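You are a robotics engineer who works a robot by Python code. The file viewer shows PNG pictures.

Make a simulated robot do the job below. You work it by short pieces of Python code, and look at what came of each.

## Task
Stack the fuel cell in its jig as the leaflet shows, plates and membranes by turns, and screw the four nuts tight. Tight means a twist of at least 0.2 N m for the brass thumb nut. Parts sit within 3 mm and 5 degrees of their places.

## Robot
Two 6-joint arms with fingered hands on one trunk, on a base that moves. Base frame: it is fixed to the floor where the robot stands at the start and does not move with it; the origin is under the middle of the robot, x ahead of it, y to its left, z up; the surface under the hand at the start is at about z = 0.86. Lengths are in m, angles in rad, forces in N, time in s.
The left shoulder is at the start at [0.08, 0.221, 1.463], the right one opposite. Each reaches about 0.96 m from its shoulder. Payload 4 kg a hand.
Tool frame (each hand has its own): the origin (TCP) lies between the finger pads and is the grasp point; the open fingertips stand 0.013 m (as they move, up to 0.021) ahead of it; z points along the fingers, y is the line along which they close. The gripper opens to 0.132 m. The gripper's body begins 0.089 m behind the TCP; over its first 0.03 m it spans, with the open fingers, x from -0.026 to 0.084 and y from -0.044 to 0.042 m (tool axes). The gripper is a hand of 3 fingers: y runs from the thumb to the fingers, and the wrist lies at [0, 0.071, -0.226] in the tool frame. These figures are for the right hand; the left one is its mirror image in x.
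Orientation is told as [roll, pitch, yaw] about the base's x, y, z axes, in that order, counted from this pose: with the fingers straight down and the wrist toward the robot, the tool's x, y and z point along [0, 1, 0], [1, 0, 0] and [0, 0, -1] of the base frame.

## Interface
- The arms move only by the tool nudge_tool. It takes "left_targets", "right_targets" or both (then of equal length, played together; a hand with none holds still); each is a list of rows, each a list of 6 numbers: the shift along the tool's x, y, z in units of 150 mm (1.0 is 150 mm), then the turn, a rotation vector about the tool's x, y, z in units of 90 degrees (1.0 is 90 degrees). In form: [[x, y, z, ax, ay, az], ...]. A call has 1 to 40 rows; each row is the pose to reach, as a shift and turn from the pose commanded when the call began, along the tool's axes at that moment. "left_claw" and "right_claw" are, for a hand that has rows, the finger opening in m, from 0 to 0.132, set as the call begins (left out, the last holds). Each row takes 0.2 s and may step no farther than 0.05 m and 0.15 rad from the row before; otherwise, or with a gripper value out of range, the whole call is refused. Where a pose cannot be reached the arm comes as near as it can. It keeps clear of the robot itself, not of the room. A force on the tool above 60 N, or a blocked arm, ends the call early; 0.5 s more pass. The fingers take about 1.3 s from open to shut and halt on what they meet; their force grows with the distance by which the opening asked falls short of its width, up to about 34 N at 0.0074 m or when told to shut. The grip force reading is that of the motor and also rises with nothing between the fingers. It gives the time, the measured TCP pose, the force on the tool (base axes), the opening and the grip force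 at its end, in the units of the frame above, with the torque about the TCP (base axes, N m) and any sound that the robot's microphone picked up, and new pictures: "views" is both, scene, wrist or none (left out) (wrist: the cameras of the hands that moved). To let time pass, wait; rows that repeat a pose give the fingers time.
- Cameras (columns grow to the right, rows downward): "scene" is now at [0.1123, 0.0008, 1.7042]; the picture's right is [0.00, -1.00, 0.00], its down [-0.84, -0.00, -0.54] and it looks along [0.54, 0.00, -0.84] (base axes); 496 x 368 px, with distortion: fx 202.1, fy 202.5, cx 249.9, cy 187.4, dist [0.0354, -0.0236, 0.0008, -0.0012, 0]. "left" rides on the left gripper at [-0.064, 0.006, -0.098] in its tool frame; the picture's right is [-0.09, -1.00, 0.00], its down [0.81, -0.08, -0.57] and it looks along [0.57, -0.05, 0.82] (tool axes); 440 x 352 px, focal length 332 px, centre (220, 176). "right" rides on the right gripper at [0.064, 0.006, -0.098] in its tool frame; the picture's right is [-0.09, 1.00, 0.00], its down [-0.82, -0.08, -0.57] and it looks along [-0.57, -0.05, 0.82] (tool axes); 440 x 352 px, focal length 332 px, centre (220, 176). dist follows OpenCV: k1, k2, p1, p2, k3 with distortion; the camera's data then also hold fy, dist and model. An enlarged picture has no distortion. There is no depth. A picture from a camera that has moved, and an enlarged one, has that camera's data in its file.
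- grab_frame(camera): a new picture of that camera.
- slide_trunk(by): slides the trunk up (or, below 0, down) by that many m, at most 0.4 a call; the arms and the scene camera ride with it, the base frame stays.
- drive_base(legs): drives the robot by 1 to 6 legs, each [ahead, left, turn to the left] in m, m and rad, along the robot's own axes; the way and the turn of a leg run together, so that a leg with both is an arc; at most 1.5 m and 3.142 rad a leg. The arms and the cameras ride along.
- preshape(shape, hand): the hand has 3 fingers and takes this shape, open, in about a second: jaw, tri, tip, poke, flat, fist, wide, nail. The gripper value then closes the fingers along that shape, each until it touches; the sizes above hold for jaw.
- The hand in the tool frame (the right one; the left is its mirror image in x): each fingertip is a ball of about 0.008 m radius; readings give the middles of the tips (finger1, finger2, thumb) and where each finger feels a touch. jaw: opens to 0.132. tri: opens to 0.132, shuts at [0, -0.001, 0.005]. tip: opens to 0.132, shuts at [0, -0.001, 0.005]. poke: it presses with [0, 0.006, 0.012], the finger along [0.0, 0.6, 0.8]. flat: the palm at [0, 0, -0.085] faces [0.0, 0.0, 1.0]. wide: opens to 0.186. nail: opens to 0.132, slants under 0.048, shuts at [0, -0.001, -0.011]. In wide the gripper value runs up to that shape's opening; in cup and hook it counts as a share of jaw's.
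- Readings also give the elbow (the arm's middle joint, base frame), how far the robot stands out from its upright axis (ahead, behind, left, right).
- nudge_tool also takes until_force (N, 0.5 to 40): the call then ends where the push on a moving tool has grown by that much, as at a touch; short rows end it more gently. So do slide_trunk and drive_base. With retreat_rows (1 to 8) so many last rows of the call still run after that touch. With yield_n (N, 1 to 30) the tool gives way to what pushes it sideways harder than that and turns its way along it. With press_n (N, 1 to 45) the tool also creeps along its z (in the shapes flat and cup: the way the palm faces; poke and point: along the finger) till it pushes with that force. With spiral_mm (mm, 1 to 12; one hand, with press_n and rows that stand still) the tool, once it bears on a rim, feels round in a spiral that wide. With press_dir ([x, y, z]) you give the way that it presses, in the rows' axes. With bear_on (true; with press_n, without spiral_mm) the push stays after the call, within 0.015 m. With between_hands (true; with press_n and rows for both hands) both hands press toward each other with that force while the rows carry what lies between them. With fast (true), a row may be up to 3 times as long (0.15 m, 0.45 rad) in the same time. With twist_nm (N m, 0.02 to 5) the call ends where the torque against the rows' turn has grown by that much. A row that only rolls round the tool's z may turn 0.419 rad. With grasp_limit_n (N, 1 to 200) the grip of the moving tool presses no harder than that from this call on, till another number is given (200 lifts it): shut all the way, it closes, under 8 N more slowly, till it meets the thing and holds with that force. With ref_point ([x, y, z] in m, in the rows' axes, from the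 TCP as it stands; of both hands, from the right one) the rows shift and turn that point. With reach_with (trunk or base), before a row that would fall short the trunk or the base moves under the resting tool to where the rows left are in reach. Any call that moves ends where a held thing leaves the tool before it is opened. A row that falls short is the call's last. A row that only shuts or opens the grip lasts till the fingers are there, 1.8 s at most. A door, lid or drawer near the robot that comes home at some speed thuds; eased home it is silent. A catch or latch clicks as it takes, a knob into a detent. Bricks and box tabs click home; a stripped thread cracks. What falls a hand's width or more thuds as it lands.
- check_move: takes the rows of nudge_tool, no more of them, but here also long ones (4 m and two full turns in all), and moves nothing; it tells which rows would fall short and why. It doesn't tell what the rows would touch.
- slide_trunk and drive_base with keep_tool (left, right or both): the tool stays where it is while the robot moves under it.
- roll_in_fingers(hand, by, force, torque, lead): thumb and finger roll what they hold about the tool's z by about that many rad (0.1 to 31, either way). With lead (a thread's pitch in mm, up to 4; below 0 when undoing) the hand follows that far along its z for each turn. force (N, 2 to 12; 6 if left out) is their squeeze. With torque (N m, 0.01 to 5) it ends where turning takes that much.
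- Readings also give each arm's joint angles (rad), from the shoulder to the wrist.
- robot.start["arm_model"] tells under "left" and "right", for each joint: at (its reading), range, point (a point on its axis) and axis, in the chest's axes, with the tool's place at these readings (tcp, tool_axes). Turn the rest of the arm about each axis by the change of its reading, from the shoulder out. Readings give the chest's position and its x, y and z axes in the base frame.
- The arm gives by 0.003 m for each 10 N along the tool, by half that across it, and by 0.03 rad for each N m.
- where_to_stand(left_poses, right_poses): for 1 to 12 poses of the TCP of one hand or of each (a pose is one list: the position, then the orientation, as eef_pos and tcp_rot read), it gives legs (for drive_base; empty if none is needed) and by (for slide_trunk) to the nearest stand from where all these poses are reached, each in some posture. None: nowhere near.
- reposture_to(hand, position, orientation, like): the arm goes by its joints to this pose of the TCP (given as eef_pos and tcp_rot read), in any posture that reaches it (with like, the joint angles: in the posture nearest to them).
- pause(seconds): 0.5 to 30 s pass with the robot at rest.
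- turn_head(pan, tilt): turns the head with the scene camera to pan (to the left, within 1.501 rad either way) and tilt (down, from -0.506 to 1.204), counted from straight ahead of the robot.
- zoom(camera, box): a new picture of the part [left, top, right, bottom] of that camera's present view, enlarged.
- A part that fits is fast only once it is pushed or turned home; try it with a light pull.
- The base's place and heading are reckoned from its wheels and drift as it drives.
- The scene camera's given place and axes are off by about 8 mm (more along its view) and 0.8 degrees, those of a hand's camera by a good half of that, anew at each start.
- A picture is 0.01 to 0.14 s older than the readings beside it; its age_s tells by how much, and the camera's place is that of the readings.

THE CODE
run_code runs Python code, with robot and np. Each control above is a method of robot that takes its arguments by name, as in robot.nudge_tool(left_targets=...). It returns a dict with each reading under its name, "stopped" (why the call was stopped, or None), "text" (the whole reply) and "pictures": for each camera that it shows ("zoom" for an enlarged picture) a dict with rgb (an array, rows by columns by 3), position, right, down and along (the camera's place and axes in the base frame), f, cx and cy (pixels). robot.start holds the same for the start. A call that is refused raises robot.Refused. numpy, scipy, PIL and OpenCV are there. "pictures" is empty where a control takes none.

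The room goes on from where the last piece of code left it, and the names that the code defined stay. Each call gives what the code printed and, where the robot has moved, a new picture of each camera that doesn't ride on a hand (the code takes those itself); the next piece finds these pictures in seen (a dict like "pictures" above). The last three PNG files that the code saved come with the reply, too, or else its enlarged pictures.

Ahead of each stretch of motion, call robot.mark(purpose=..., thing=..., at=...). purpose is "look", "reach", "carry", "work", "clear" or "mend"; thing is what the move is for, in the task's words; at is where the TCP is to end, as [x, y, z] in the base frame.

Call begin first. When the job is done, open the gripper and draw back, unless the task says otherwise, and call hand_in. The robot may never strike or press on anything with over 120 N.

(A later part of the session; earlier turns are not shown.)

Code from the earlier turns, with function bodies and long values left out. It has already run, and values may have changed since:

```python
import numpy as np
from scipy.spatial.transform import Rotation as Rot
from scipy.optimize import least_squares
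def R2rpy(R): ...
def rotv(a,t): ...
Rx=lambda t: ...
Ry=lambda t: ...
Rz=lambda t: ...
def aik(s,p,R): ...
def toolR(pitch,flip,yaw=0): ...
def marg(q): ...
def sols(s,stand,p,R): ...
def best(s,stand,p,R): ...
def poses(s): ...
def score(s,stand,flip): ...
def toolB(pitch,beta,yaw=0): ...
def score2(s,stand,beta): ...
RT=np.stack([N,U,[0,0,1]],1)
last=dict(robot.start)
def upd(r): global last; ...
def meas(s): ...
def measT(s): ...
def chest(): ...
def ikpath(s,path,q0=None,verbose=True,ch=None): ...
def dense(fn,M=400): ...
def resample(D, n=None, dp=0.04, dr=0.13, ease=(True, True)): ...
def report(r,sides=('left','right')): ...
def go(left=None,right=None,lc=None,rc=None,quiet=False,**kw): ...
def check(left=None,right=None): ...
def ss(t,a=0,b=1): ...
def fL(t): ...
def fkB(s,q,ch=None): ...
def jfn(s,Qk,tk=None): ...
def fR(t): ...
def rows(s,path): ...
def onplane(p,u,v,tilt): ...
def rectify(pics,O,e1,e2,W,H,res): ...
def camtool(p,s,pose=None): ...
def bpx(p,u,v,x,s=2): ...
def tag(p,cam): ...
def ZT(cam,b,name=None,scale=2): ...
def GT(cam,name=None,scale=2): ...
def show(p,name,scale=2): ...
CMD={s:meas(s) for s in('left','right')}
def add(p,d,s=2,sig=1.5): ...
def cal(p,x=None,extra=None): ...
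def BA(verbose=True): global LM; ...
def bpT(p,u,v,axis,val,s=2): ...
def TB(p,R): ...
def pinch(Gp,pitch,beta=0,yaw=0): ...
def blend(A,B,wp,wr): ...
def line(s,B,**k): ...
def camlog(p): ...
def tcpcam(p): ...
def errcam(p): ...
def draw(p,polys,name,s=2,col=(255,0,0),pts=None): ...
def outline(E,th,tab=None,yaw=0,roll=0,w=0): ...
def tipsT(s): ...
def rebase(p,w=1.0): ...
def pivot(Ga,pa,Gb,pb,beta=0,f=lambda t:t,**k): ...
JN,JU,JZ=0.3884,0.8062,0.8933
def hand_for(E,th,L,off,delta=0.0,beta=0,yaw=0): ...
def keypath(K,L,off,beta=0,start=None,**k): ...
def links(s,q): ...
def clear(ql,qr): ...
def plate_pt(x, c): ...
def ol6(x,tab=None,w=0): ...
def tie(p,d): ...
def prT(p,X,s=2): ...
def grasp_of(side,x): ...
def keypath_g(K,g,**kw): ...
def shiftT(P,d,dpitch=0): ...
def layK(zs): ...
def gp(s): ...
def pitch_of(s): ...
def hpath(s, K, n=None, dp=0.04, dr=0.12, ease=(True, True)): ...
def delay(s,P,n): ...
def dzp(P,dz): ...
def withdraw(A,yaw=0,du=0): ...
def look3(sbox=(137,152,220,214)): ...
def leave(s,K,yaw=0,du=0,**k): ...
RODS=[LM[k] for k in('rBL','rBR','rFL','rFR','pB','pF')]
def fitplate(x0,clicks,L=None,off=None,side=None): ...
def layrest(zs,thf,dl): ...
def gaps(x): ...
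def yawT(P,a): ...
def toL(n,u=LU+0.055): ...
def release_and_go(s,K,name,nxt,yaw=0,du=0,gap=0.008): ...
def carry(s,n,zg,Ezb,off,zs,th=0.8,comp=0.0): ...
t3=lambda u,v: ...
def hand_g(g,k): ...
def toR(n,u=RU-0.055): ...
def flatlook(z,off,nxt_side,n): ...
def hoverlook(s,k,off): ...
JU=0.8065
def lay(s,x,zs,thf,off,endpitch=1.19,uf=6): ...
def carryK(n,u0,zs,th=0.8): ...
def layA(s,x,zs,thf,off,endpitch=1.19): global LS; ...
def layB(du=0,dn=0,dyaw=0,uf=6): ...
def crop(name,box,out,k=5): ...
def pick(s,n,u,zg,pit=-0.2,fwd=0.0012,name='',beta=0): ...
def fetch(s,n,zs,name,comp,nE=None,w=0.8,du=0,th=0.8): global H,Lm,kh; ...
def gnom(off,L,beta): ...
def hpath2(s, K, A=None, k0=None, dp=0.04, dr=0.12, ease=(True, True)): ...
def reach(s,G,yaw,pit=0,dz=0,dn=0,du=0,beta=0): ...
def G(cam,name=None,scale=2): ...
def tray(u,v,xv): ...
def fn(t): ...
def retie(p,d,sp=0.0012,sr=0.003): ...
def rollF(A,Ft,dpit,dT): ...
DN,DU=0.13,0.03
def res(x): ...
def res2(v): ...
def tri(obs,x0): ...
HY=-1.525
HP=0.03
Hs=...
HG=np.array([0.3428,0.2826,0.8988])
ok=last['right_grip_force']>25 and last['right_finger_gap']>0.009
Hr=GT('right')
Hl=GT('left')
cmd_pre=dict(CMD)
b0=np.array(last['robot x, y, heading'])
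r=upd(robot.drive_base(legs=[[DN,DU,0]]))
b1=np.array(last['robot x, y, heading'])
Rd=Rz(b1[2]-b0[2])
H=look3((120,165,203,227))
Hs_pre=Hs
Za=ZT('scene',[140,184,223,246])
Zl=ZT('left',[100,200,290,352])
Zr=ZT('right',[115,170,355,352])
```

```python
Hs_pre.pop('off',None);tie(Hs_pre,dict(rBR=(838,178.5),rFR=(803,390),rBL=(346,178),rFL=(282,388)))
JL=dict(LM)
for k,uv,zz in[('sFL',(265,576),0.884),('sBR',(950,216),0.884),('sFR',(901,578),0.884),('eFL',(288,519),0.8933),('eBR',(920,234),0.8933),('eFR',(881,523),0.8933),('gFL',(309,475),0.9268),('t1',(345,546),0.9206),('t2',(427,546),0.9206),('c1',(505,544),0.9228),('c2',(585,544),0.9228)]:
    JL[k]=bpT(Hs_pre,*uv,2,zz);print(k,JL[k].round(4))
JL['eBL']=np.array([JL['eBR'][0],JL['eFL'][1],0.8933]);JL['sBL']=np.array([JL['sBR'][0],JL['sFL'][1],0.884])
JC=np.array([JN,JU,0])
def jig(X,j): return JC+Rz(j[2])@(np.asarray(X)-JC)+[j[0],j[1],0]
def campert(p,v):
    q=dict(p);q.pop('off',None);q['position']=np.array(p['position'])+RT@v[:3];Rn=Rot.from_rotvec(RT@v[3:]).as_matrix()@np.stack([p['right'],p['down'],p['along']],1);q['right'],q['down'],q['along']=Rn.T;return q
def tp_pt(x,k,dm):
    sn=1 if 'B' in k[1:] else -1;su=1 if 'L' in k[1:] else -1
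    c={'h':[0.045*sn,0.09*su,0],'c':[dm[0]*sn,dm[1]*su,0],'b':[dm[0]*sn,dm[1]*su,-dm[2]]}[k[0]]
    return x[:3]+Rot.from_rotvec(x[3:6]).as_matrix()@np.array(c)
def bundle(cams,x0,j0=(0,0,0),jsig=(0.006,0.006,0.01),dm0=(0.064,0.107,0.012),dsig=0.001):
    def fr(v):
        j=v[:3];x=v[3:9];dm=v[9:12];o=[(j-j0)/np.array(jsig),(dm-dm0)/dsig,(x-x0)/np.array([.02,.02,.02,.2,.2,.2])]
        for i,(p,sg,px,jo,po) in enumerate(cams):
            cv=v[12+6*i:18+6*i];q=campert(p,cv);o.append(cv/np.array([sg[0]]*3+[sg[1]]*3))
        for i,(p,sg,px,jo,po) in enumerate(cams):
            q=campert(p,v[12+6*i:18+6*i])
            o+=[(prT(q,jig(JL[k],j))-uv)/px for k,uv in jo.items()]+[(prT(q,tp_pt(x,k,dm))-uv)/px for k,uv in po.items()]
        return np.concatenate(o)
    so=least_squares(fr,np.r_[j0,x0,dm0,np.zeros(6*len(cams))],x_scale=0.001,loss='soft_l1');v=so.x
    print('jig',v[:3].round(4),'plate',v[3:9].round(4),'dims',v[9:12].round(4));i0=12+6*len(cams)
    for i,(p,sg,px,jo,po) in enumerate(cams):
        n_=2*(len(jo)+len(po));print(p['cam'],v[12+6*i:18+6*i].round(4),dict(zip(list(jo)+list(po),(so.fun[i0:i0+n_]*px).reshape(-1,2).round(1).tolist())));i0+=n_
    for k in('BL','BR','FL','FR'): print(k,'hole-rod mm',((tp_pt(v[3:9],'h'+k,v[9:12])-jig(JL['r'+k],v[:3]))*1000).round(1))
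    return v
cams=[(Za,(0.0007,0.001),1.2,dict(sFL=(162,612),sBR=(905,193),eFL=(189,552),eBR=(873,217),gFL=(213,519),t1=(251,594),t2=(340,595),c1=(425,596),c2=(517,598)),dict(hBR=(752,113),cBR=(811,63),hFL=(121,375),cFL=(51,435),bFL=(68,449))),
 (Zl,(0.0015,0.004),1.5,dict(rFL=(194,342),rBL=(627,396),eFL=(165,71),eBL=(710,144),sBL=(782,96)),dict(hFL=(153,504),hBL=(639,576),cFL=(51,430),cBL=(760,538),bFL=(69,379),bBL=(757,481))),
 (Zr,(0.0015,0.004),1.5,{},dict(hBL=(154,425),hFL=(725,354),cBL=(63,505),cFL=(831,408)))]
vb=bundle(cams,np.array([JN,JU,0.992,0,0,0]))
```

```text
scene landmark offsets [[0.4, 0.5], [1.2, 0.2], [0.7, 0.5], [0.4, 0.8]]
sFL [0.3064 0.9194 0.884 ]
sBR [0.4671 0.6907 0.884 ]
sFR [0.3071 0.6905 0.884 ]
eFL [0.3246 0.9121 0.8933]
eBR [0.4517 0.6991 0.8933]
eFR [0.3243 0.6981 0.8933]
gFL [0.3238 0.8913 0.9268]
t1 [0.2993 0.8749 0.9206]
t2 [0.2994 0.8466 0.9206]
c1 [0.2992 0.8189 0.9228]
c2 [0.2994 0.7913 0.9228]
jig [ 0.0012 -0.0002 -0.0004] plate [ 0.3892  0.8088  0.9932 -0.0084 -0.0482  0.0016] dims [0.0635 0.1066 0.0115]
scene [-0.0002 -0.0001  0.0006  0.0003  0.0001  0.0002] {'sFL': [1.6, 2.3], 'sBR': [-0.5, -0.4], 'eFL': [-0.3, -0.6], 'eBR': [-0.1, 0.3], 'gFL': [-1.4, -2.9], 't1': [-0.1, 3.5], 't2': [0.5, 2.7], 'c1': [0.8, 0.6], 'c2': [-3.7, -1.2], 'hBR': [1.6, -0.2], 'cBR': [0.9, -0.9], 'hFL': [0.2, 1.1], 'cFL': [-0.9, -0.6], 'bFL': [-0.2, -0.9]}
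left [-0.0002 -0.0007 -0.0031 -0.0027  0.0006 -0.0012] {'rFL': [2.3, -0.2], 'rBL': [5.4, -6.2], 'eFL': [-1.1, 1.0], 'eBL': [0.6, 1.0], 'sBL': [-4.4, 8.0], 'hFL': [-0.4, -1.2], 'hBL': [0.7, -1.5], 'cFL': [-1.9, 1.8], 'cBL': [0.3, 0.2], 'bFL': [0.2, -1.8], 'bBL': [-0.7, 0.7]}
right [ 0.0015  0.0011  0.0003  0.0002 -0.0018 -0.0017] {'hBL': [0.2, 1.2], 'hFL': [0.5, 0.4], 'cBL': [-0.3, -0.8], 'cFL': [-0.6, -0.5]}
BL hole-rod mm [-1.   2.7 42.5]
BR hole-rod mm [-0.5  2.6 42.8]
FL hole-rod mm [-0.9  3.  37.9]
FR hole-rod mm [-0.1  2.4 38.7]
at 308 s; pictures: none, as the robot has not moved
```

```python
cams[1]=(Zl,(0.0015,0.004),1.5,dict(rFL=(194,342),rBL=(627,396),eFL=(165,71)),cams[1][4])
cams[0]=(Za,(0.0007,0.001),1.2,dict(sFL=(162,612),sBR=(905,193),eFL=(189,552),eBR=(873,217),c1=(425,596)),cams[0][4])
vb=bundle(cams,np.array([JN,JU,0.992,0,0,0]))
def plate_target(v,ztop):
    j=v[:3];C=np.mean([jig(JL['r'+k],j) for k in('BL','BR','FL','FR')],0);C[2]=ztop
    rods=np.array([jig(JL['r'+k],j)[:2] for k in('BL','BR','FL','FR')])-C[:2];nom=np.array([[.045,.09],[.045,-.09],[-.045,.09],[-.045,-.09]])
    yaw=np.sum(nom[:,0]*rods[:,1]-nom[:,1]*rods[:,0])/np.sum(nom*rods);return C,yaw
def hand_for_plate(v,C,yaw,A=None):
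    p_,R_=A or CMD['right'];Rp=Rot.from_rotvec(v[6:9]).as_matrix();dR=Rz(yaw)@Rp.T
    return (RT@(C+dR@(RT.T@p_-v[3:6])),RT@dR@RT.T@R_)
C,yw=plate_target(vb,0.9705);print(C,yw)
B=hand_for_plate(vb,C,yw);print(RT.T@B[0])
P=line('right',B,n=4);ikpath('right',P);r=check(right=P)
```

```text
jig [ 0.001  -0.0002 -0.0022] plate [ 0.39    0.809   0.992  -0.0008 -0.0448  0.0056] dims [0.0637 0.1066 0.0115]
scene [-0.0001 -0.0001  0.0005  0.0004  0.0003 -0.0002] {'sFL': [0.9, 2.1], 'sBR': [-0.5, 0.1], 'eFL': [-0.9, -0.7], 'eBR': [-0.2, 0.9], 'c1': [0.0, 0.9], 'hBR': [1.6, -0.2], 'cBR': [0.7, -1.0], 'hFL': [0.4, 0.6], 'cFL': [-0.9, -0.9], 'bFL': [-0.5, -1.0]}
left [-0.0007 -0.0005 -0.0023  0.0005  0.0038  0.0037] {'rFL': [1.1, 1.5], 'rBL': [3.2, -1.7], 'eFL': [-0.7, 2.9], 'hFL': [0.1, -1.5], 'hBL': [-0.0, -1.8], 'cFL': [-1.8, 1.9], 'cBL': [-0.0, 0.5], 'bFL': [0.3, -2.0], 'bBL': [-0.9, 0.7]}
right [ 0.0019  0.0011  0.      0.0003 -0.0013 -0.0014] {'hBL': [0.4, 0.9], 'hFL': [-0.3, 0.2], 'cBL': [-0.3, -0.7], 'cFL': [0.0, -0.3]}
BL hole-rod mm [-0.6  3.2 41.8]
BR hole-rod mm [ 1.   3.1 40.8]
FL hole-rod mm [-0.5  3.  37.6]
FR hole-rod mm [ 1.4  2.4 37. ]
[0.3897 0.8061 0.9705] -0.003223130881284759
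[0.3874 0.8053 1.0031]
right rows 4 min margins [0.88 1.48 9.   1.23 2.32 0.42 0.74] max step [0.01 0.   0.   0.02 0.01 0.01 0.01] end [-0.97  0.68  0.    1.26 -0.51 -1.56 -2.25]
every row is in reach
right fingertips at the last pose, as now bent (base frame): [[0.852, 0.209, 0.997], [0.871, 0.224, 0.998], [0.878, 0.197, 0.999]]
at 308 s; pictures: scene
```

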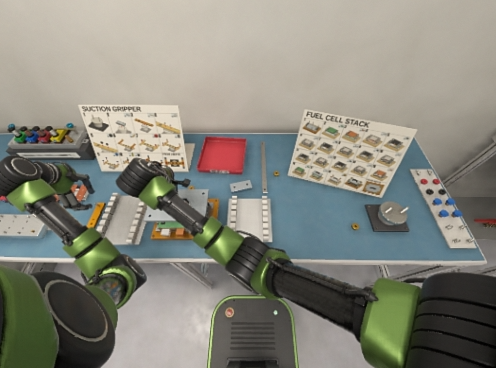

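```python
B=hand_for_plate(vb,C,yw+0.002);go(right=line('right',B,n=4))
Za=ZT('scene',[140,184,223,246]);Zl=ZT('left',[100,200,290,352]);Zr=ZT('right',[115,170,355,352])
def tpdraw(p,x,name,dm=(0.0637,0.1067,0.012),j=None,cv=None):
    q=campert(p,cv) if cv is not None else p
    pl=[[tp_pt(x,'c'+k,dm) for k in('BL','BR','FR','FL','BL')]]
    for k in('BL','BR','FL','FR'):
        h=tp_pt(x,'h'+k,dm);pl.append([h+0.005*np.array([np.cos(a),np.sin(a),0]) for a in np.linspace(0,2*np.pi,13)])
    draw(q,pl,name)
xt=np.r_[C,0,0,yw+0.002]
tpdraw(Za,xt,'z0.png',cv=vb[12:18]);tpdraw(Zl,xt,'z1.png',cv=vb[18:24]);show(Zr,'z2.png')
```

```text
right T [0.3884 0.8042 1.0015] err mm [ 1.  -1.1 -1.6] rot [0.001 0.    0.006] gap 0.013 grip 33.9 F [ 0.4  0.7 -8.5] q [-0.98  0.68  0.    1.29 -0.51 -1.58 -2.26]
clock: 309.2 | right_touch: [[0.0104, 0.008, 0.0049], [-0.0116, 0.009, 0.0046], [0.0001, -0.0081, 0.0033]] | right joints allow a turn about the tool's z of: [0.873, -0.698]
at 309 s; pictures: scene, z0.png, z1.png, z2.png
```

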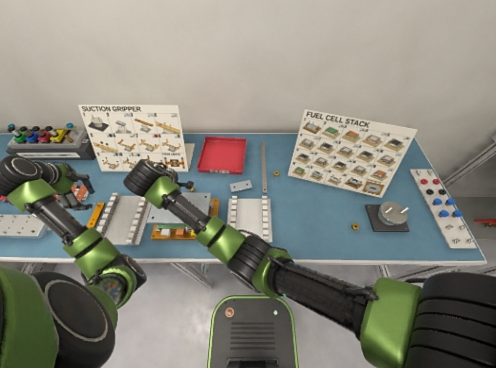

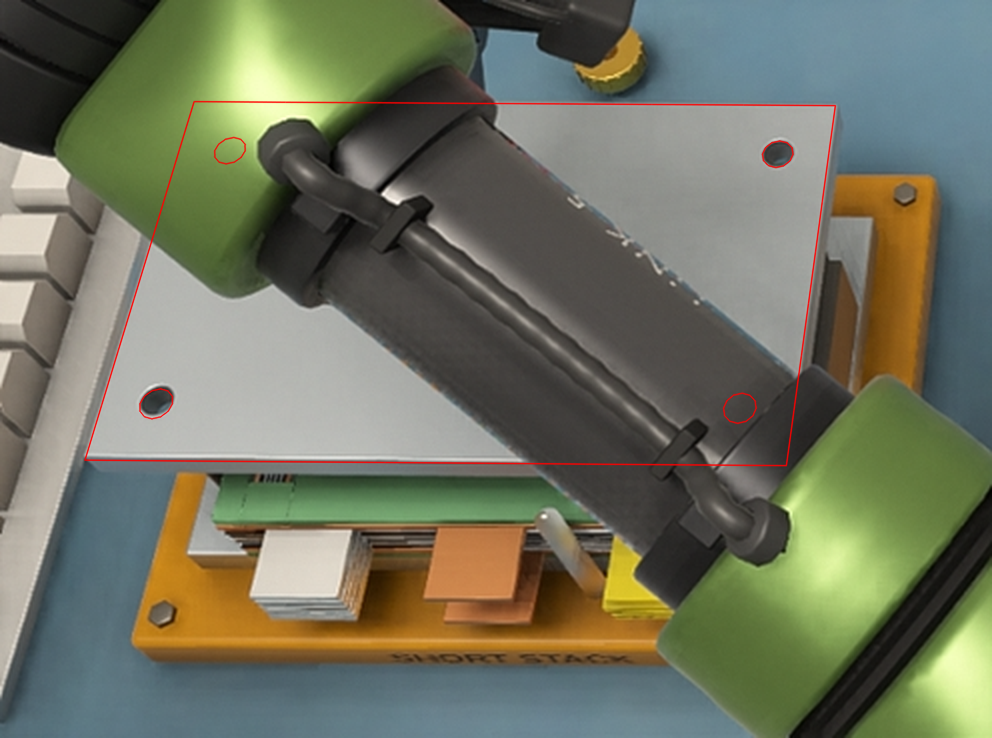

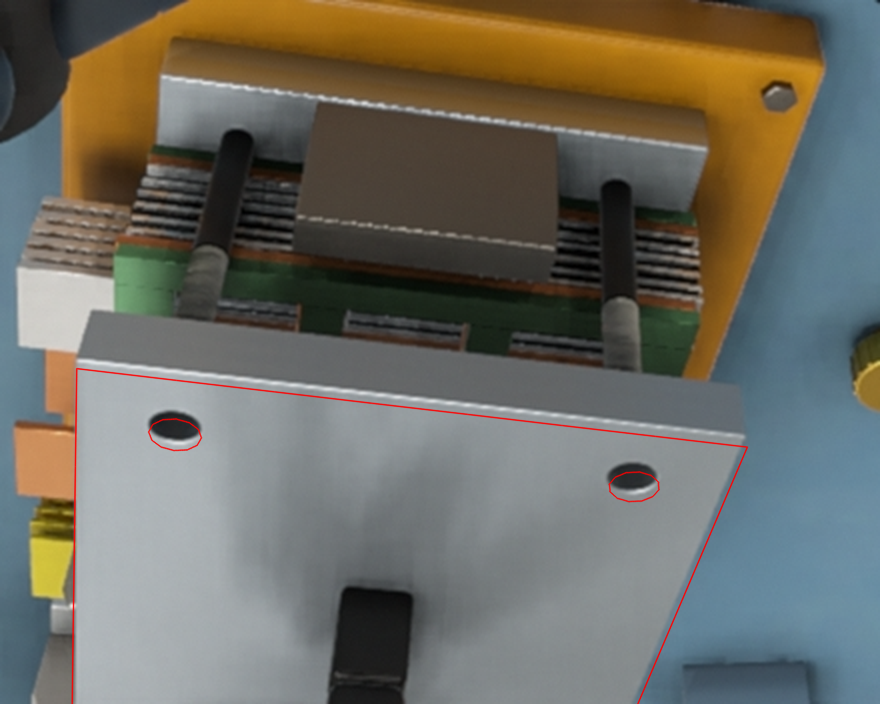

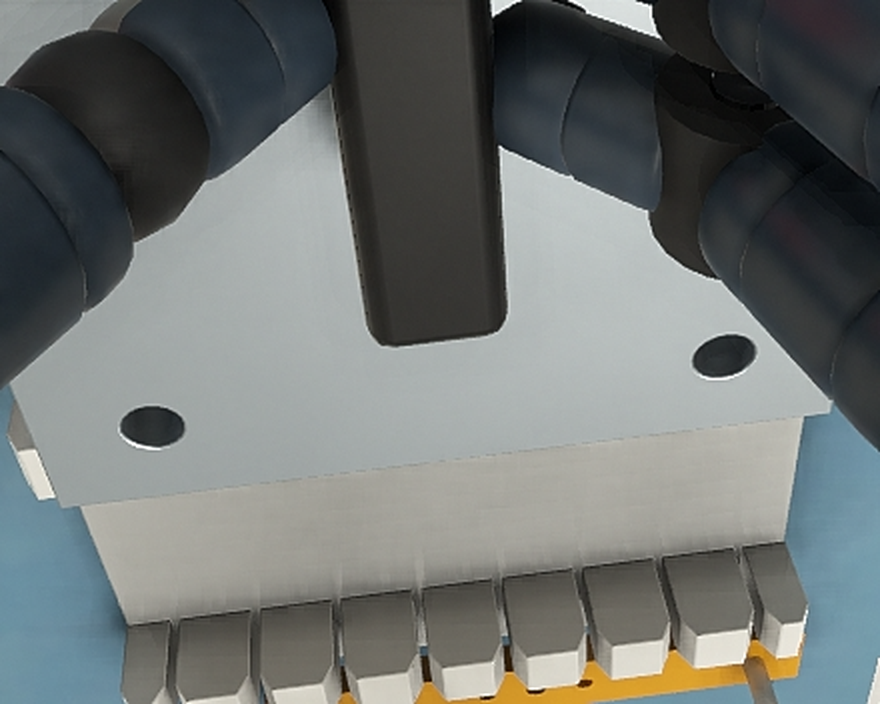

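```python
show(Za,'z0.png');show(Zl,'z1.png')
# the left picture shifted by (-3,+1.5) px between the two views, so the hidden rod tips are carried over
cams2=[(Za,(0.0007,0.001),1.2,dict(sFL=(161,613),sBR=(905,194),eFL=(188,553),eBR=(873,218),c1=(425,597),pF=(545,518)),dict(hBR=(778,153.5),cBR=(835,105),hFL=(157,400),cFL=(86,458),bFL=(103,473))),
 (Zl,(0.0015,0.004),1.5,dict(rFL=(190.5,343.5),rBL=(624,398),eFL=(161.5,72.5)),dict(hFL=(175,427),hBL=(632,478),cFL=(77,360),cBL=(745,437),bFL=(91,311),bBL=(741,385))),
 (Zr,(0.0015,0.004),1.5,{},dict(hBL=(152,427),hFL=(724,356),cBL=(61,507),cFL=(830,412)))]
vb2=bundle(cams2,xt)
crop('z0.png',(730,90,850,190),'c0.png',6);crop('z0.png',(70,360,200,490),'c1.png',6)
```

```text
jig [ 0.0008 -0.0001 -0.0022] plate [0.3903 0.8059 0.9703 0.0073 0.0064 0.0004] dims [0.0638 0.1066 0.0118]
scene [-0.0002  0.0001  0.0005  0.0005  0.0005 -0.0001] {'sFL': [1.5, 2.9], 'sBR': [-0.4, 0.3], 'eFL': [-0.3, 0.0], 'eBR': [0.0, 1.1], 'c1': [-0.2, 2.0], 'pF': [-0.9, -3.9], 'hBR': [1.4, -0.5], 'cBR': [1.6, -0.4], 'hFL': [-0.1, 0.4], 'cFL': [-0.3, -1.3], 'bFL': [-1.1, -0.8]}
left [-0.0001 -0.0009 -0.0006 -0.0013  0.0055  0.0059] {'rFL': [0.7, 1.7], 'rBL': [2.9, -1.5], 'eFL': [-0.3, 2.8], 'hFL': [-0.4, -0.9], 'hBL': [0.2, -1.6], 'cFL': [-1.1, 1.1], 'cBL': [0.1, 0.3], 'bFL': [0.5, -1.6], 'bBL': [-1.9, 0.6]}
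right [ 0.001   0.0004 -0.0007 -0.001  -0.0025  0.0005] {'hBL': [0.6, 0.7], 'hFL': [-1.1, 0.7], 'cBL': [-0.3, -0.4], 'cFL': [0.6, -1.2]}
BL hole-rod mm [ 0.5 -0.3 18.5]
BR hole-rod mm [ 1.2 -0.4 16. ]
FL hole-rod mm [ 0.5 -0.1 18.9]
FR hole-rod mm [ 1.5 -0.6 16.8]
at 309 s; pictures: z1.png, c0.png, c1.png
```

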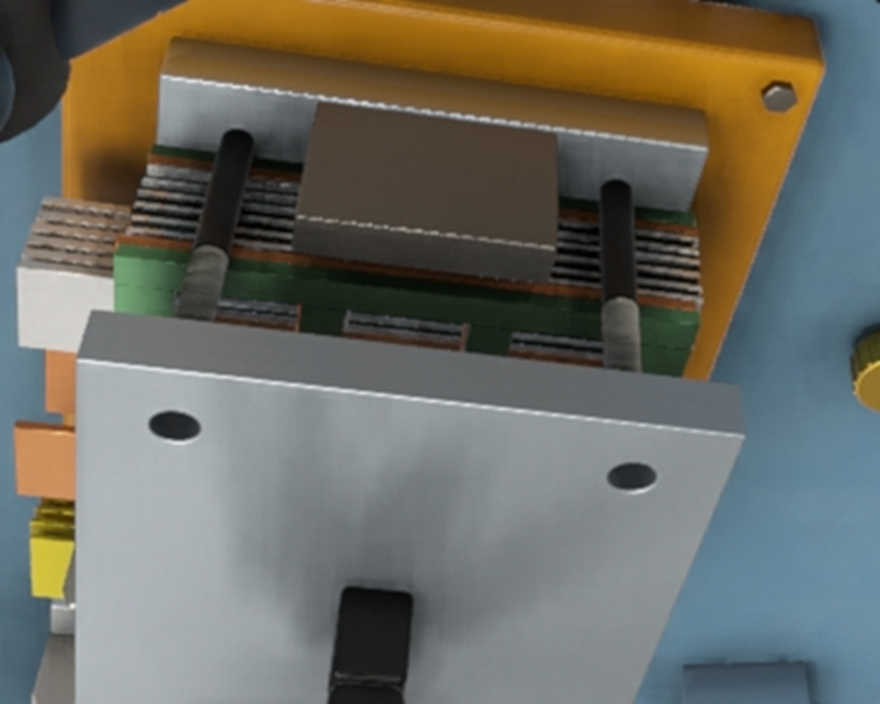

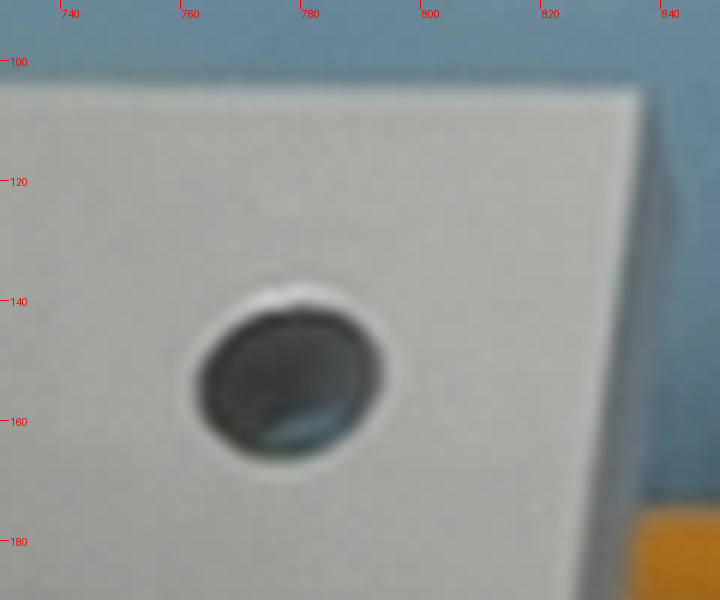

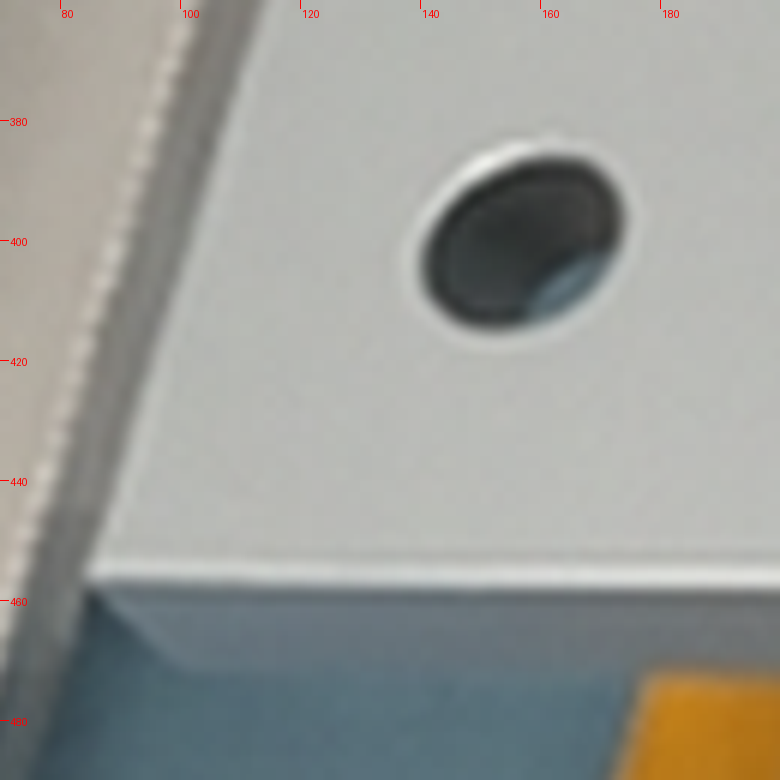

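```python
vv=vb2.copy();vv[6:8]*=0.7
C,yw=plate_target(vb2,0.9673);B0=hand_for_plate(vv,C+[0.0001,0,0],yw+0.0005);print(C,yw,RT.T@(B0[0]-CMD['right'][0]))
P=[B0]+[shiftT(B0,[0,0,-d_]) for d_ in(0.003,0.006,0.010,0.015,0.020,0.024,0.027,0.029,0.031,0.033)]
z0_=measT('right')[0][2] if False else None
r=go(right=P,until_force=5);print(last['right_moment'],gp('right'))
Za=ZT('scene',[140,184,223,246]);Zl=ZT('left',[100,200,290,352]);show(Za,'z0.png');show(Zl,'z1.png')
```

```text
[0.3894 0.8062 0.9673] -0.003205095491552125 [-0.0009  0.0005 -0.003 ]
STOPPED stopped in row 11 (right hand): the force on the tool changed by as much as was asked; the commanded pose now lies on the row's line, as far along as the tool got
right T [0.3875 0.8059 0.9721] err mm [0. 0. 0.] rot [0. 0. 0.] gap 0.0131 grip 34.2 F [-1.6  0.5 -8.5] q [-0.98  0.65  0.    1.24 -0.52 -1.52 -2.22]
clock: 311.9 | right_touch: [[0.0106, 0.0076, 0.0039], [-0.0115, 0.0084, 0.0035], [-0.0002, -0.0081, 0.0024]] | right joints allow a turn about the tool's z of: [1.396, -0.698] | stopped in row 11 (right hand): the force on the tool changed by as much as was asked; the commanded pose now lies on the row's line, as far along as the tool got
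[-0.02, 0.07, 0.02] [0.3876 0.8059 0.9676]
at 312 s; pictures: scene, z0.png, z1.png
```

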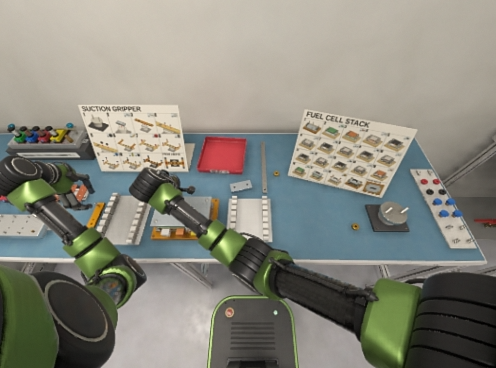

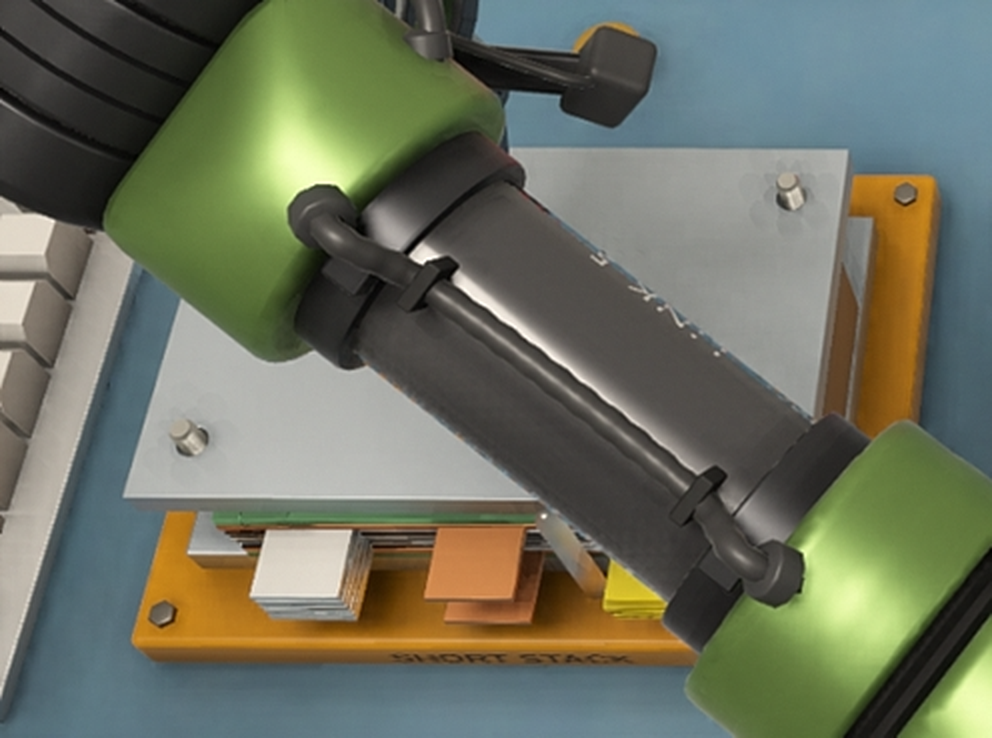

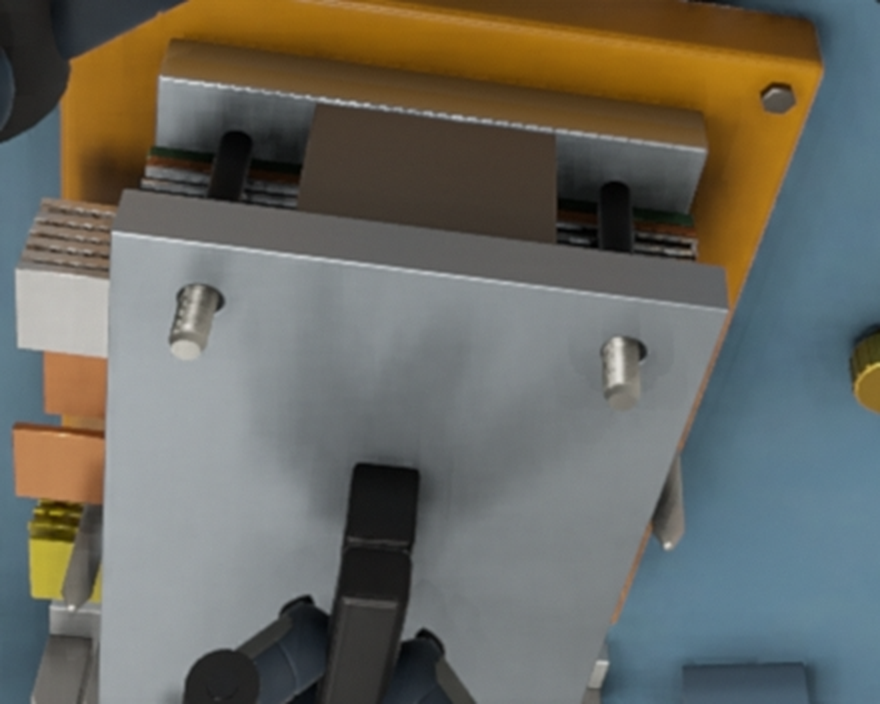

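```python
A=CMD['right'];r=go(right=[shiftT(A,[0,0,-0.0012]),shiftT(A,[0,0,-0.0025])]);print(last['right_moment'])
if last['right_ft_force'][2]<-4:
    r=go(right=[shiftT(A,[0,0,-0.0035]),shiftT(A,[0,0,-0.0045])],until_force=6)
robot.mark(purpose='clear',thing='top end plate',at=list(CMD['right'][0]+[0,0,0.04]))
r=go(right=[CMD['right']],rc=0.036)
Za=ZT('scene',[140,184,223,246]);Zl=ZT('left',[100,200,290,352]);show(Za,'z0.png');show(Zl,'z1.png')
```

```text
right T [0.3874 0.8058 0.9718] err mm [-0.1 -0.1  2.2] rot [-0.    -0.002  0.001] gap 0.0131 grip 33.8 F [-0.2 -1.2 -1.5] q [-0.98  0.65  0.    1.23 -0.52 -1.51 -2.22]
clock: 312.6 | right_touch: [[0.0109, 0.0081, 0.0039], [-0.0122, 0.007, 0.0041], [0.0007, -0.0083, 0.0027]] | right joints allow a turn about the tool's z of: [1.396, -0.698]
[0.01, 0.03, 0.02]
right T [0.3878 0.8062 0.9728] err mm [0.4 0.3 3.2] rot [-0.    -0.002 -0.001] gap 0.0364 grip 0.1 F [-1.  -0.2 -0.2] q [-0.98  0.65  0.    1.24 -0.52 -1.52 -2.22]
clock: 314.8 | left_mean force: [-0.15, -0.07, 0.1] | right_mean force: [-0.3, -0.02, -1.58] | right joints allow a turn about the tool's z of: [1.396, -0.698]
at 315 s; pictures: scene, z0.png, z1.png
```

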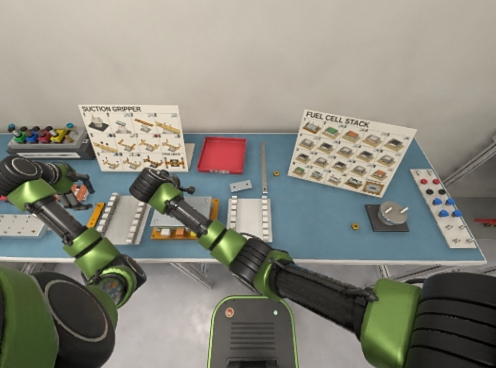

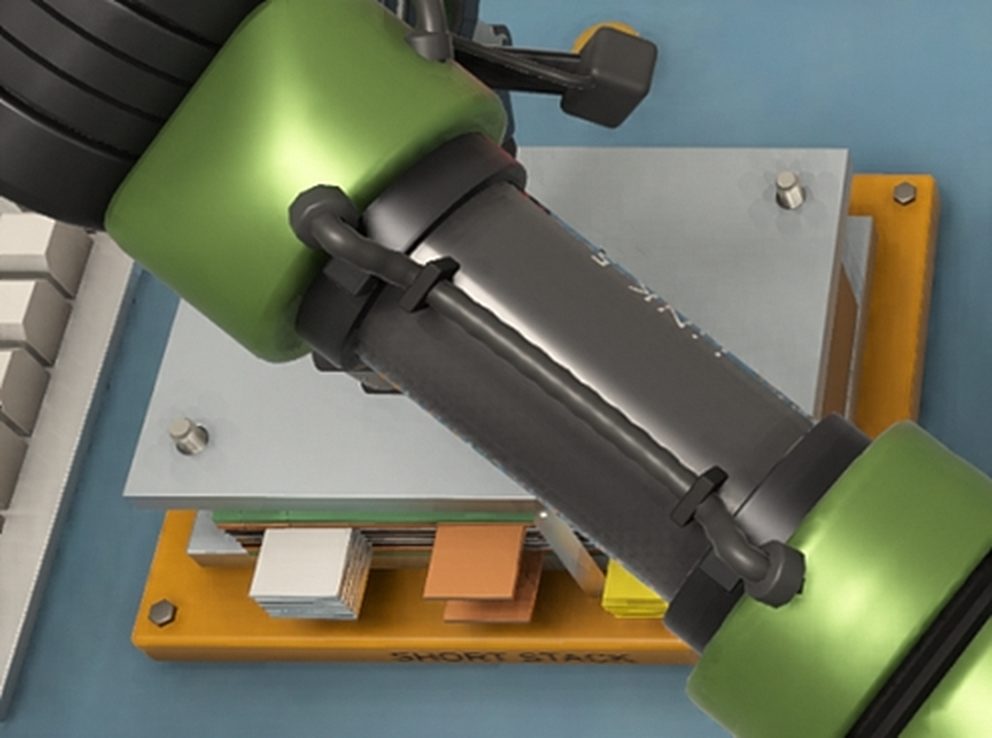

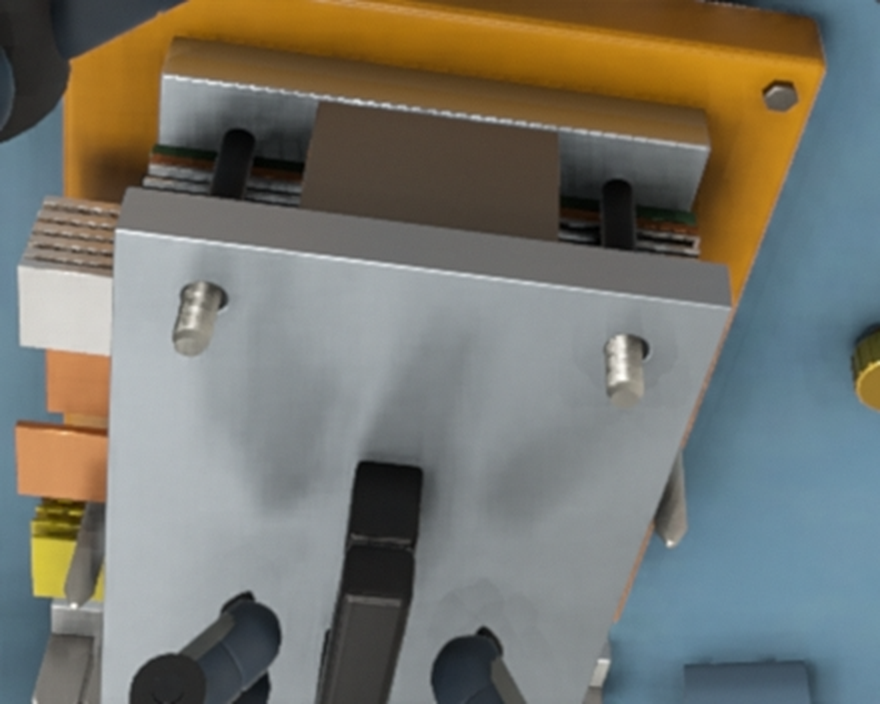

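```python
CMD['right']=meas('right')
N4=np.array([0.3745,1.3064,0.8725]);N3=np.array([0.3595,0.114,0.8725])
robot.mark(purpose='reach',thing='brass thumb nut',at=list(RT@N4))
try:
    r=upd(robot.preshape(shape='tip',hand='both'));print(r['text'])
except robot.Refused as e_:
    print('refused',e_)
    r=upd(robot.preshape(shape='tip',hand='left'));r=upd(robot.preshape(shape='tip',hand='right'));print(r['text'])
show(GT('left'),'z1.png')
```

```text
refused no such shape or hand
clock: 316.6
left_eef_pos: [1.0863, 0.3931, 1.0509]
left_tcp_rot: [0.0, -0.001, 2.348]
left_ft_force: [0.3, 0.3, 0.5]
left_moment: [0.06, -0.02, -0.01]
left_finger_gap: 0.1315
left_grip_force: 0.0
left_shape: tip
left_fingertips: [[-0.0115, 0.0741, 0.0045], [0.0118, 0.0739, 0.0055], [0.0001, -0.0752, 0.0042]]
left_joint angles: [0.819, 0.387, 0.0, 1.927, 0.45, -1.737, 2.62]
left_elbow: [0.7582, 0.4618, 1.0763]
right_eef_pos: [0.8703, 0.2074, 0.9729]
right_tcp_rot: [0.001, -0.068, 2.244]
right_ft_force: [-0.1, 0.4, 0.0]
right_moment: [-0.03, 0.0, -0.02]
right_finger_gap: 0.132
right_grip_force: 0.1
right_shape: tip
right_fingertips: [[0.0124, 0.0723, 0.0062], [-0.0113, 0.0722, 0.0065], [0.0, -0.0746, 0.0053]]
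right_joint angles: [-0.979, 0.653, 0.0, 1.236, -0.517, -1.515, -2.218]
right_elbow: [0.4948, 0.2214, 1.1282]
trunk travel left (down, up): [-0.66, 0.18]
robot x, y, heading: [0.3589, 0.399, -0.886]
stands out: [0.555, 0.29, 0.651, 0.319]
chest position: [0.3634, 0.395, 1.4082]
chest axes: [[0.6347, -0.7727, -0.0022], [0.7727, 0.6347, -0.0022], [0.0031, -0.0003, 1.0]]
head pan, tilt: [0.002, 0.997]
at 317 s; pictures: scene, z1.png
```

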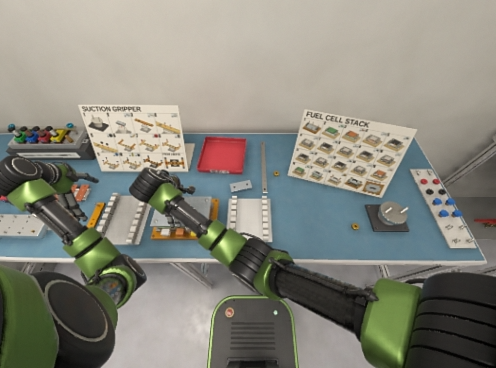

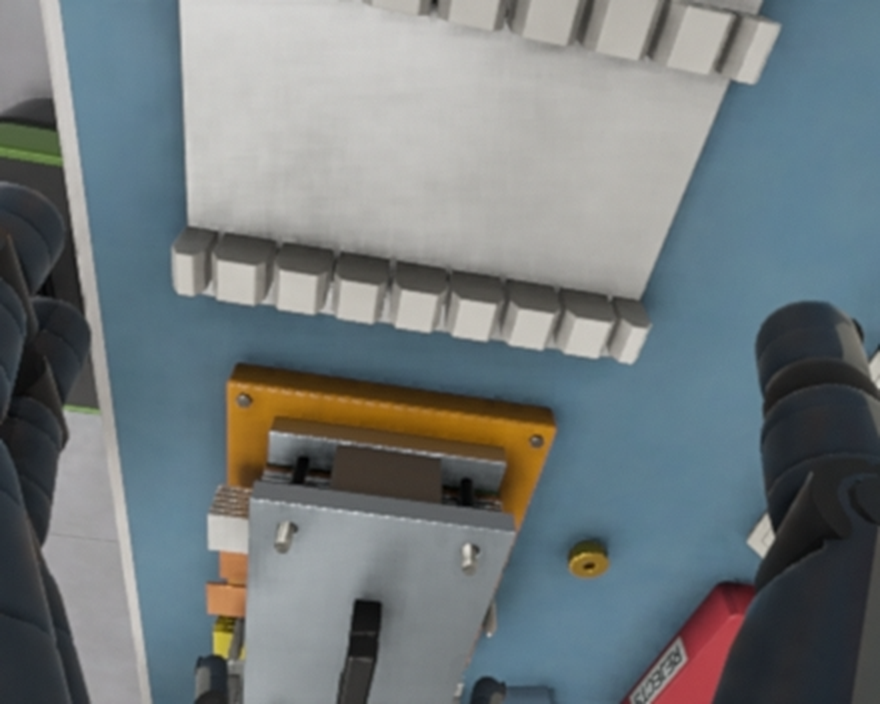

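```python
YL4=0.5;YR3=-0.95
PL=hpath2('left',[[0.377,1.2,1.02,0,0,0.3],[0.375,1.285,0.96,0,0,0.47],[*N4[:2],0.912,0,0,YL4]],k0=[*gp('left'),0,0,0.1])
g_=gp('right')
PR=hpath2('right',[[g_[0],g_[1]-0.004,0.992,0.07,0,0],[0.385,0.74,1.025,0.05,0,-0.06],[0.375,0.42,1.02,0,0,-0.45],[0.362,0.16,0.965,0,0,-0.88],[*N3[:2],0.912,0,0,YR3]],k0=[*g_,0.07,0,0],dp=0.045)
print(len(PL),len(PR));PL=hpath2('left',[[0.377,1.2,1.02,0,0,0.3],[0.375,1.285,0.96,0,0,0.47],[*N4[:2],0.912,0,0,YL4]],k0=[*gp('left'),0,0,0.1],dp=0.018)
print(len(PL));ikpath('left',PL);ikpath('right',PR);r=check(left=PL,right=PR)
if 'short' not in r['text']:
    go(left=PL,right=PR,lc=0.042,rc=0.042);print(last['left_fingertips'],last['right_fingertips'])
    Hl=GT('left');Hr=GT('right');errcam(Hl);errcam(Hr);show(Hl,'z1.png');show(Hr,'z2.png')
    Za=ZT('scene',[142,184,225,246]);show(Za,'z0.png')
```

```text
9 19
17
left rows 17 min margins [0.85 1.49 9.   0.67 2.42 0.29 0.38] max step [0.02 0.02 0.   0.07 0.01 0.06 0.02] end [ 1.02  0.68  0.    1.01  0.38 -1.08  2.54]
right rows 19 min margins [0.9  1.11 9.   0.25 2.29 0.19 0.34] max step [0.12 0.08 0.   0.17 0.03 0.09 0.05] end [ 0.41 -0.04  0.    2.05 -0.34 -1.39 -2.64]
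every row is in reach
left fingertips at the last pose, as now bent (base frame): [[1.186, 0.573, 0.908], [1.177, 0.551, 0.908], [1.32, 0.506, 0.909]]
right fingertips at the last pose, as now bent (base frame): [[0.322, -0.133, 0.909], [0.345, -0.139, 0.909], [0.294, -0.279, 0.91]]
left T [0.3735 1.3068 0.9137] err mm [-0.6  0.6 -2.8] rot [0.001 0.003 0.003] gap 0.0422 grip 0.0 F [0.  0.  0.2] q [ 1.03  0.67  0.    1.02  0.37 -1.09  2.54]
right T [0.3582 0.114  0.9164] err mm [-1.1 -0.4 -0.1] rot [0.002 0.003 0.002] gap 0.0421 grip 0.0 F [-0.2 -0.1  0. ] q [ 0.42 -0.05  0.    2.06 -0.34 -1.4  -2.66]
clock: 320.9 | left joints allow a turn about the tool's z of: [1.047, -0.349] | right joints allow a turn about the tool's z of: [1.047, -0.175]
[[-0.012, 0.0291, 0.0055], [0.0115, 0.0288, 0.005], [0.0002, -0.0296, 0.0037]] [[0.0121, 0.029, 0.0045], [-0.0115, 0.0298, 0.0047], [0.0004, -0.03, 0.0038]]
left cam-derived err mm [-0.2 -0.3 -2.3] [0.0009 0.002  0.0033]
right cam-derived err mm [-1.6 -0.3 -0.3] [-0.0003  0.003   0.0009]
at 321 s; pictures: scene, z1.png, z2.png, z0.png
```

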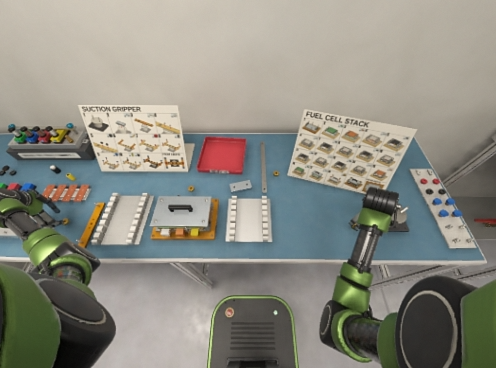

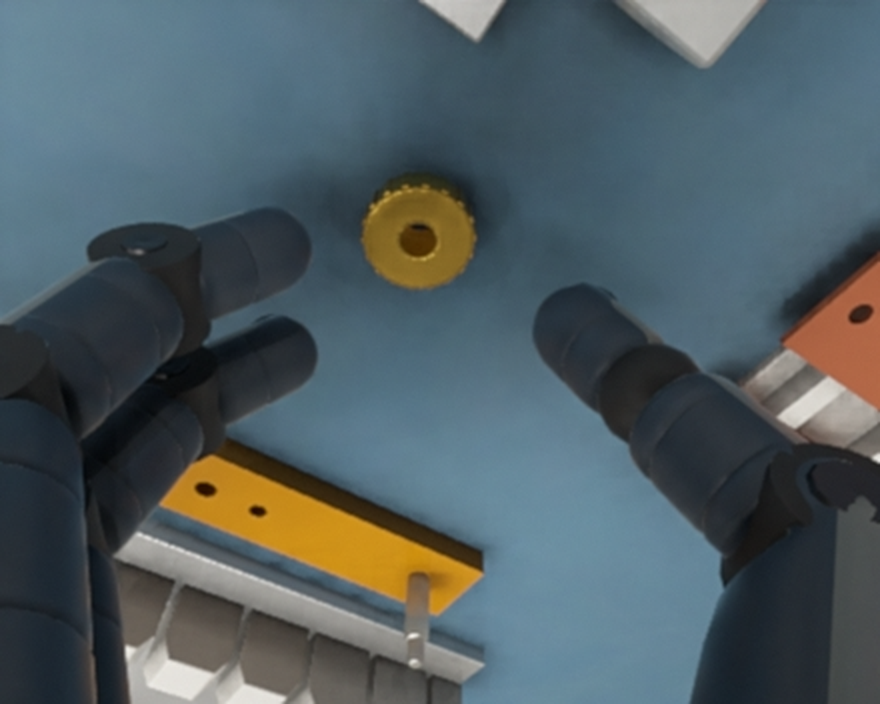

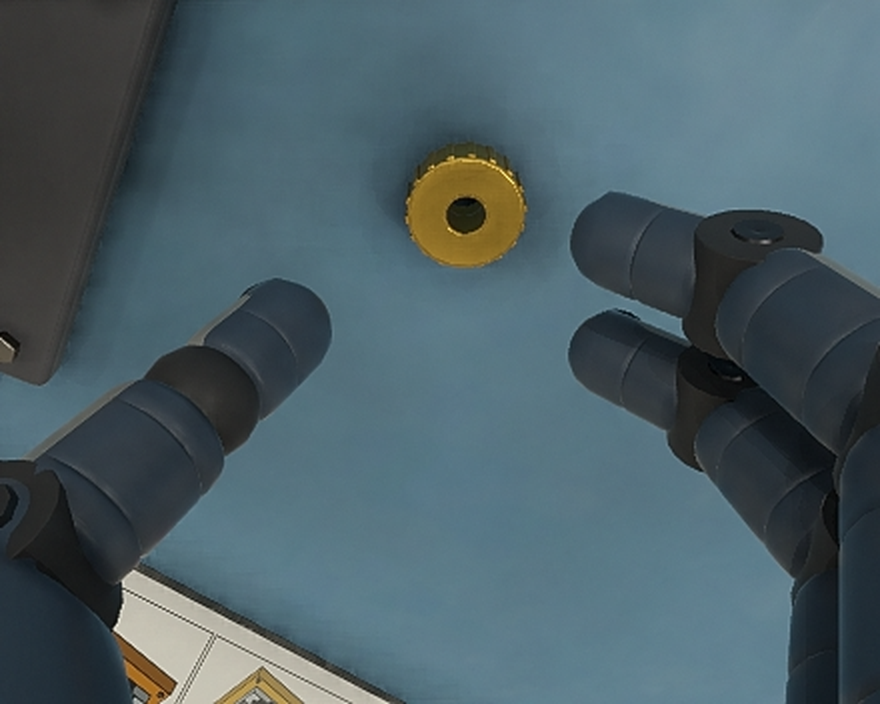

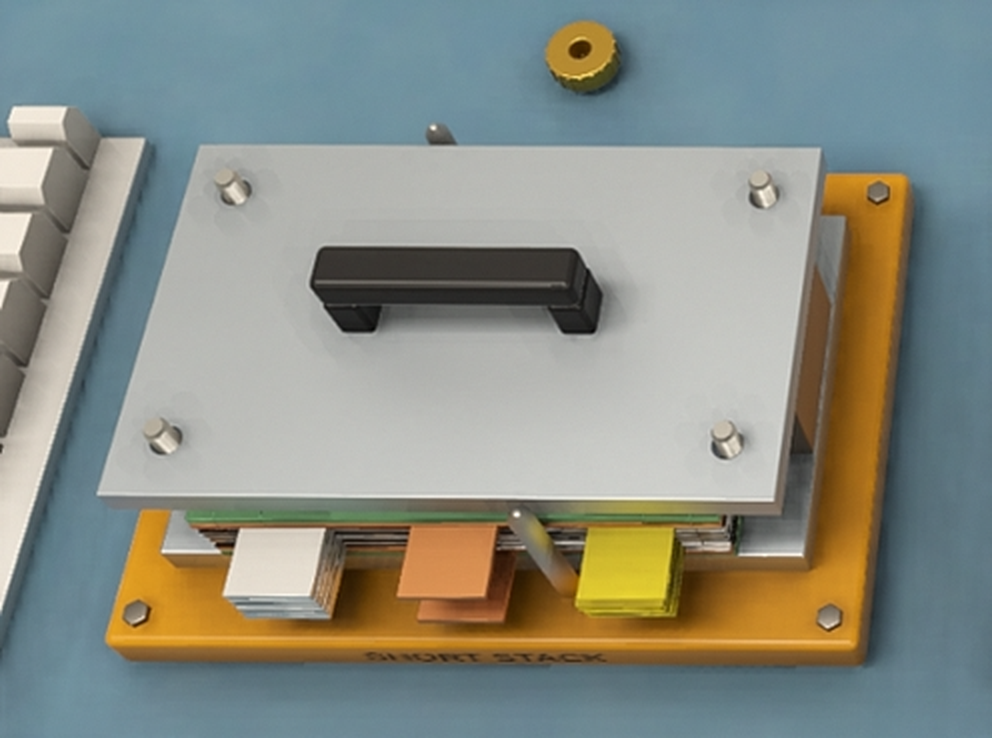

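```python
Za.pop('off',None)
RP={k:bpT(Za,*uv,2,0.953) for k,uv in dict(BL=(227,178),BR=(760,180),FL=(156,428),FR=(723,431)).items()};print({k:v.round(4).tolist() for k,v in RP.items()})
print('plate top corners',[bpT(Za,*uv,2,0.941).round(4).tolist() for uv in[(200,145),(821,148),(776,502),(97,494)]])
print('nut1',bpT(Za,580,49,2,0.8715))
for p,uv,a,b,c in[(Hl,(418,240),(362,238),(476,238),(418,173)),(Hr,(466,215),(406,213),(526,213),(466,142))]:
    for zz in(0.870,0.872):
        X=bpT(p,*uv,2,zz);print(p['cam'],zz,X.round(4),'dia',np.linalg.norm(bpT(p,*a,2,zz)-bpT(p,*b,2,zz)).round(4))
    X=bpT(p,*uv,2,0.871);pp,R_=tcpcam(p);print(' in tool',(R_.T@(RT@X-pp)).round(4))
    ring=lambda z_,r_=0.0135:[X*[1,1,0]+[r_*np.cos(t),r_*np.sin(t),z_] for t in np.linspace(0,2*np.pi,25)]
    zq=ZT(p['cam'],[170,60,270,160]);draw(zq,[ring(0.871),ring(0.859)],'c_%s.png'%p['cam'])
```

```text
{'BL': [0.4334, 0.894, 0.953], 'BR': [0.4337, 0.7159, 0.953], 'FL': [0.3435, 0.8941, 0.953], 'FR': [0.3437, 0.7161, 0.953]}
plate top corners [[0.4531, 0.9127, 0.941], [0.4532, 0.6998, 0.941], [0.3252, 0.6994, 0.941], [0.3264, 0.913, 0.941]]
nut1 [0.5371 0.8139 0.8715]
left 0.87 [0.3732 1.3036 0.87  ] dia 0.0274
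left 0.872 [0.3727 1.3044 0.872 ] dia 0.027
 in tool [0.0013 0.0016 0.0432]
right 0.87 [0.3552 0.1165 0.87  ] dia 0.0272
right 0.872 [0.3545 0.116  0.872 ] dia 0.0268
 in tool [0.0009 0.0033 0.0452]
at 321 s; pictures: c_left.png, c_right.png
```

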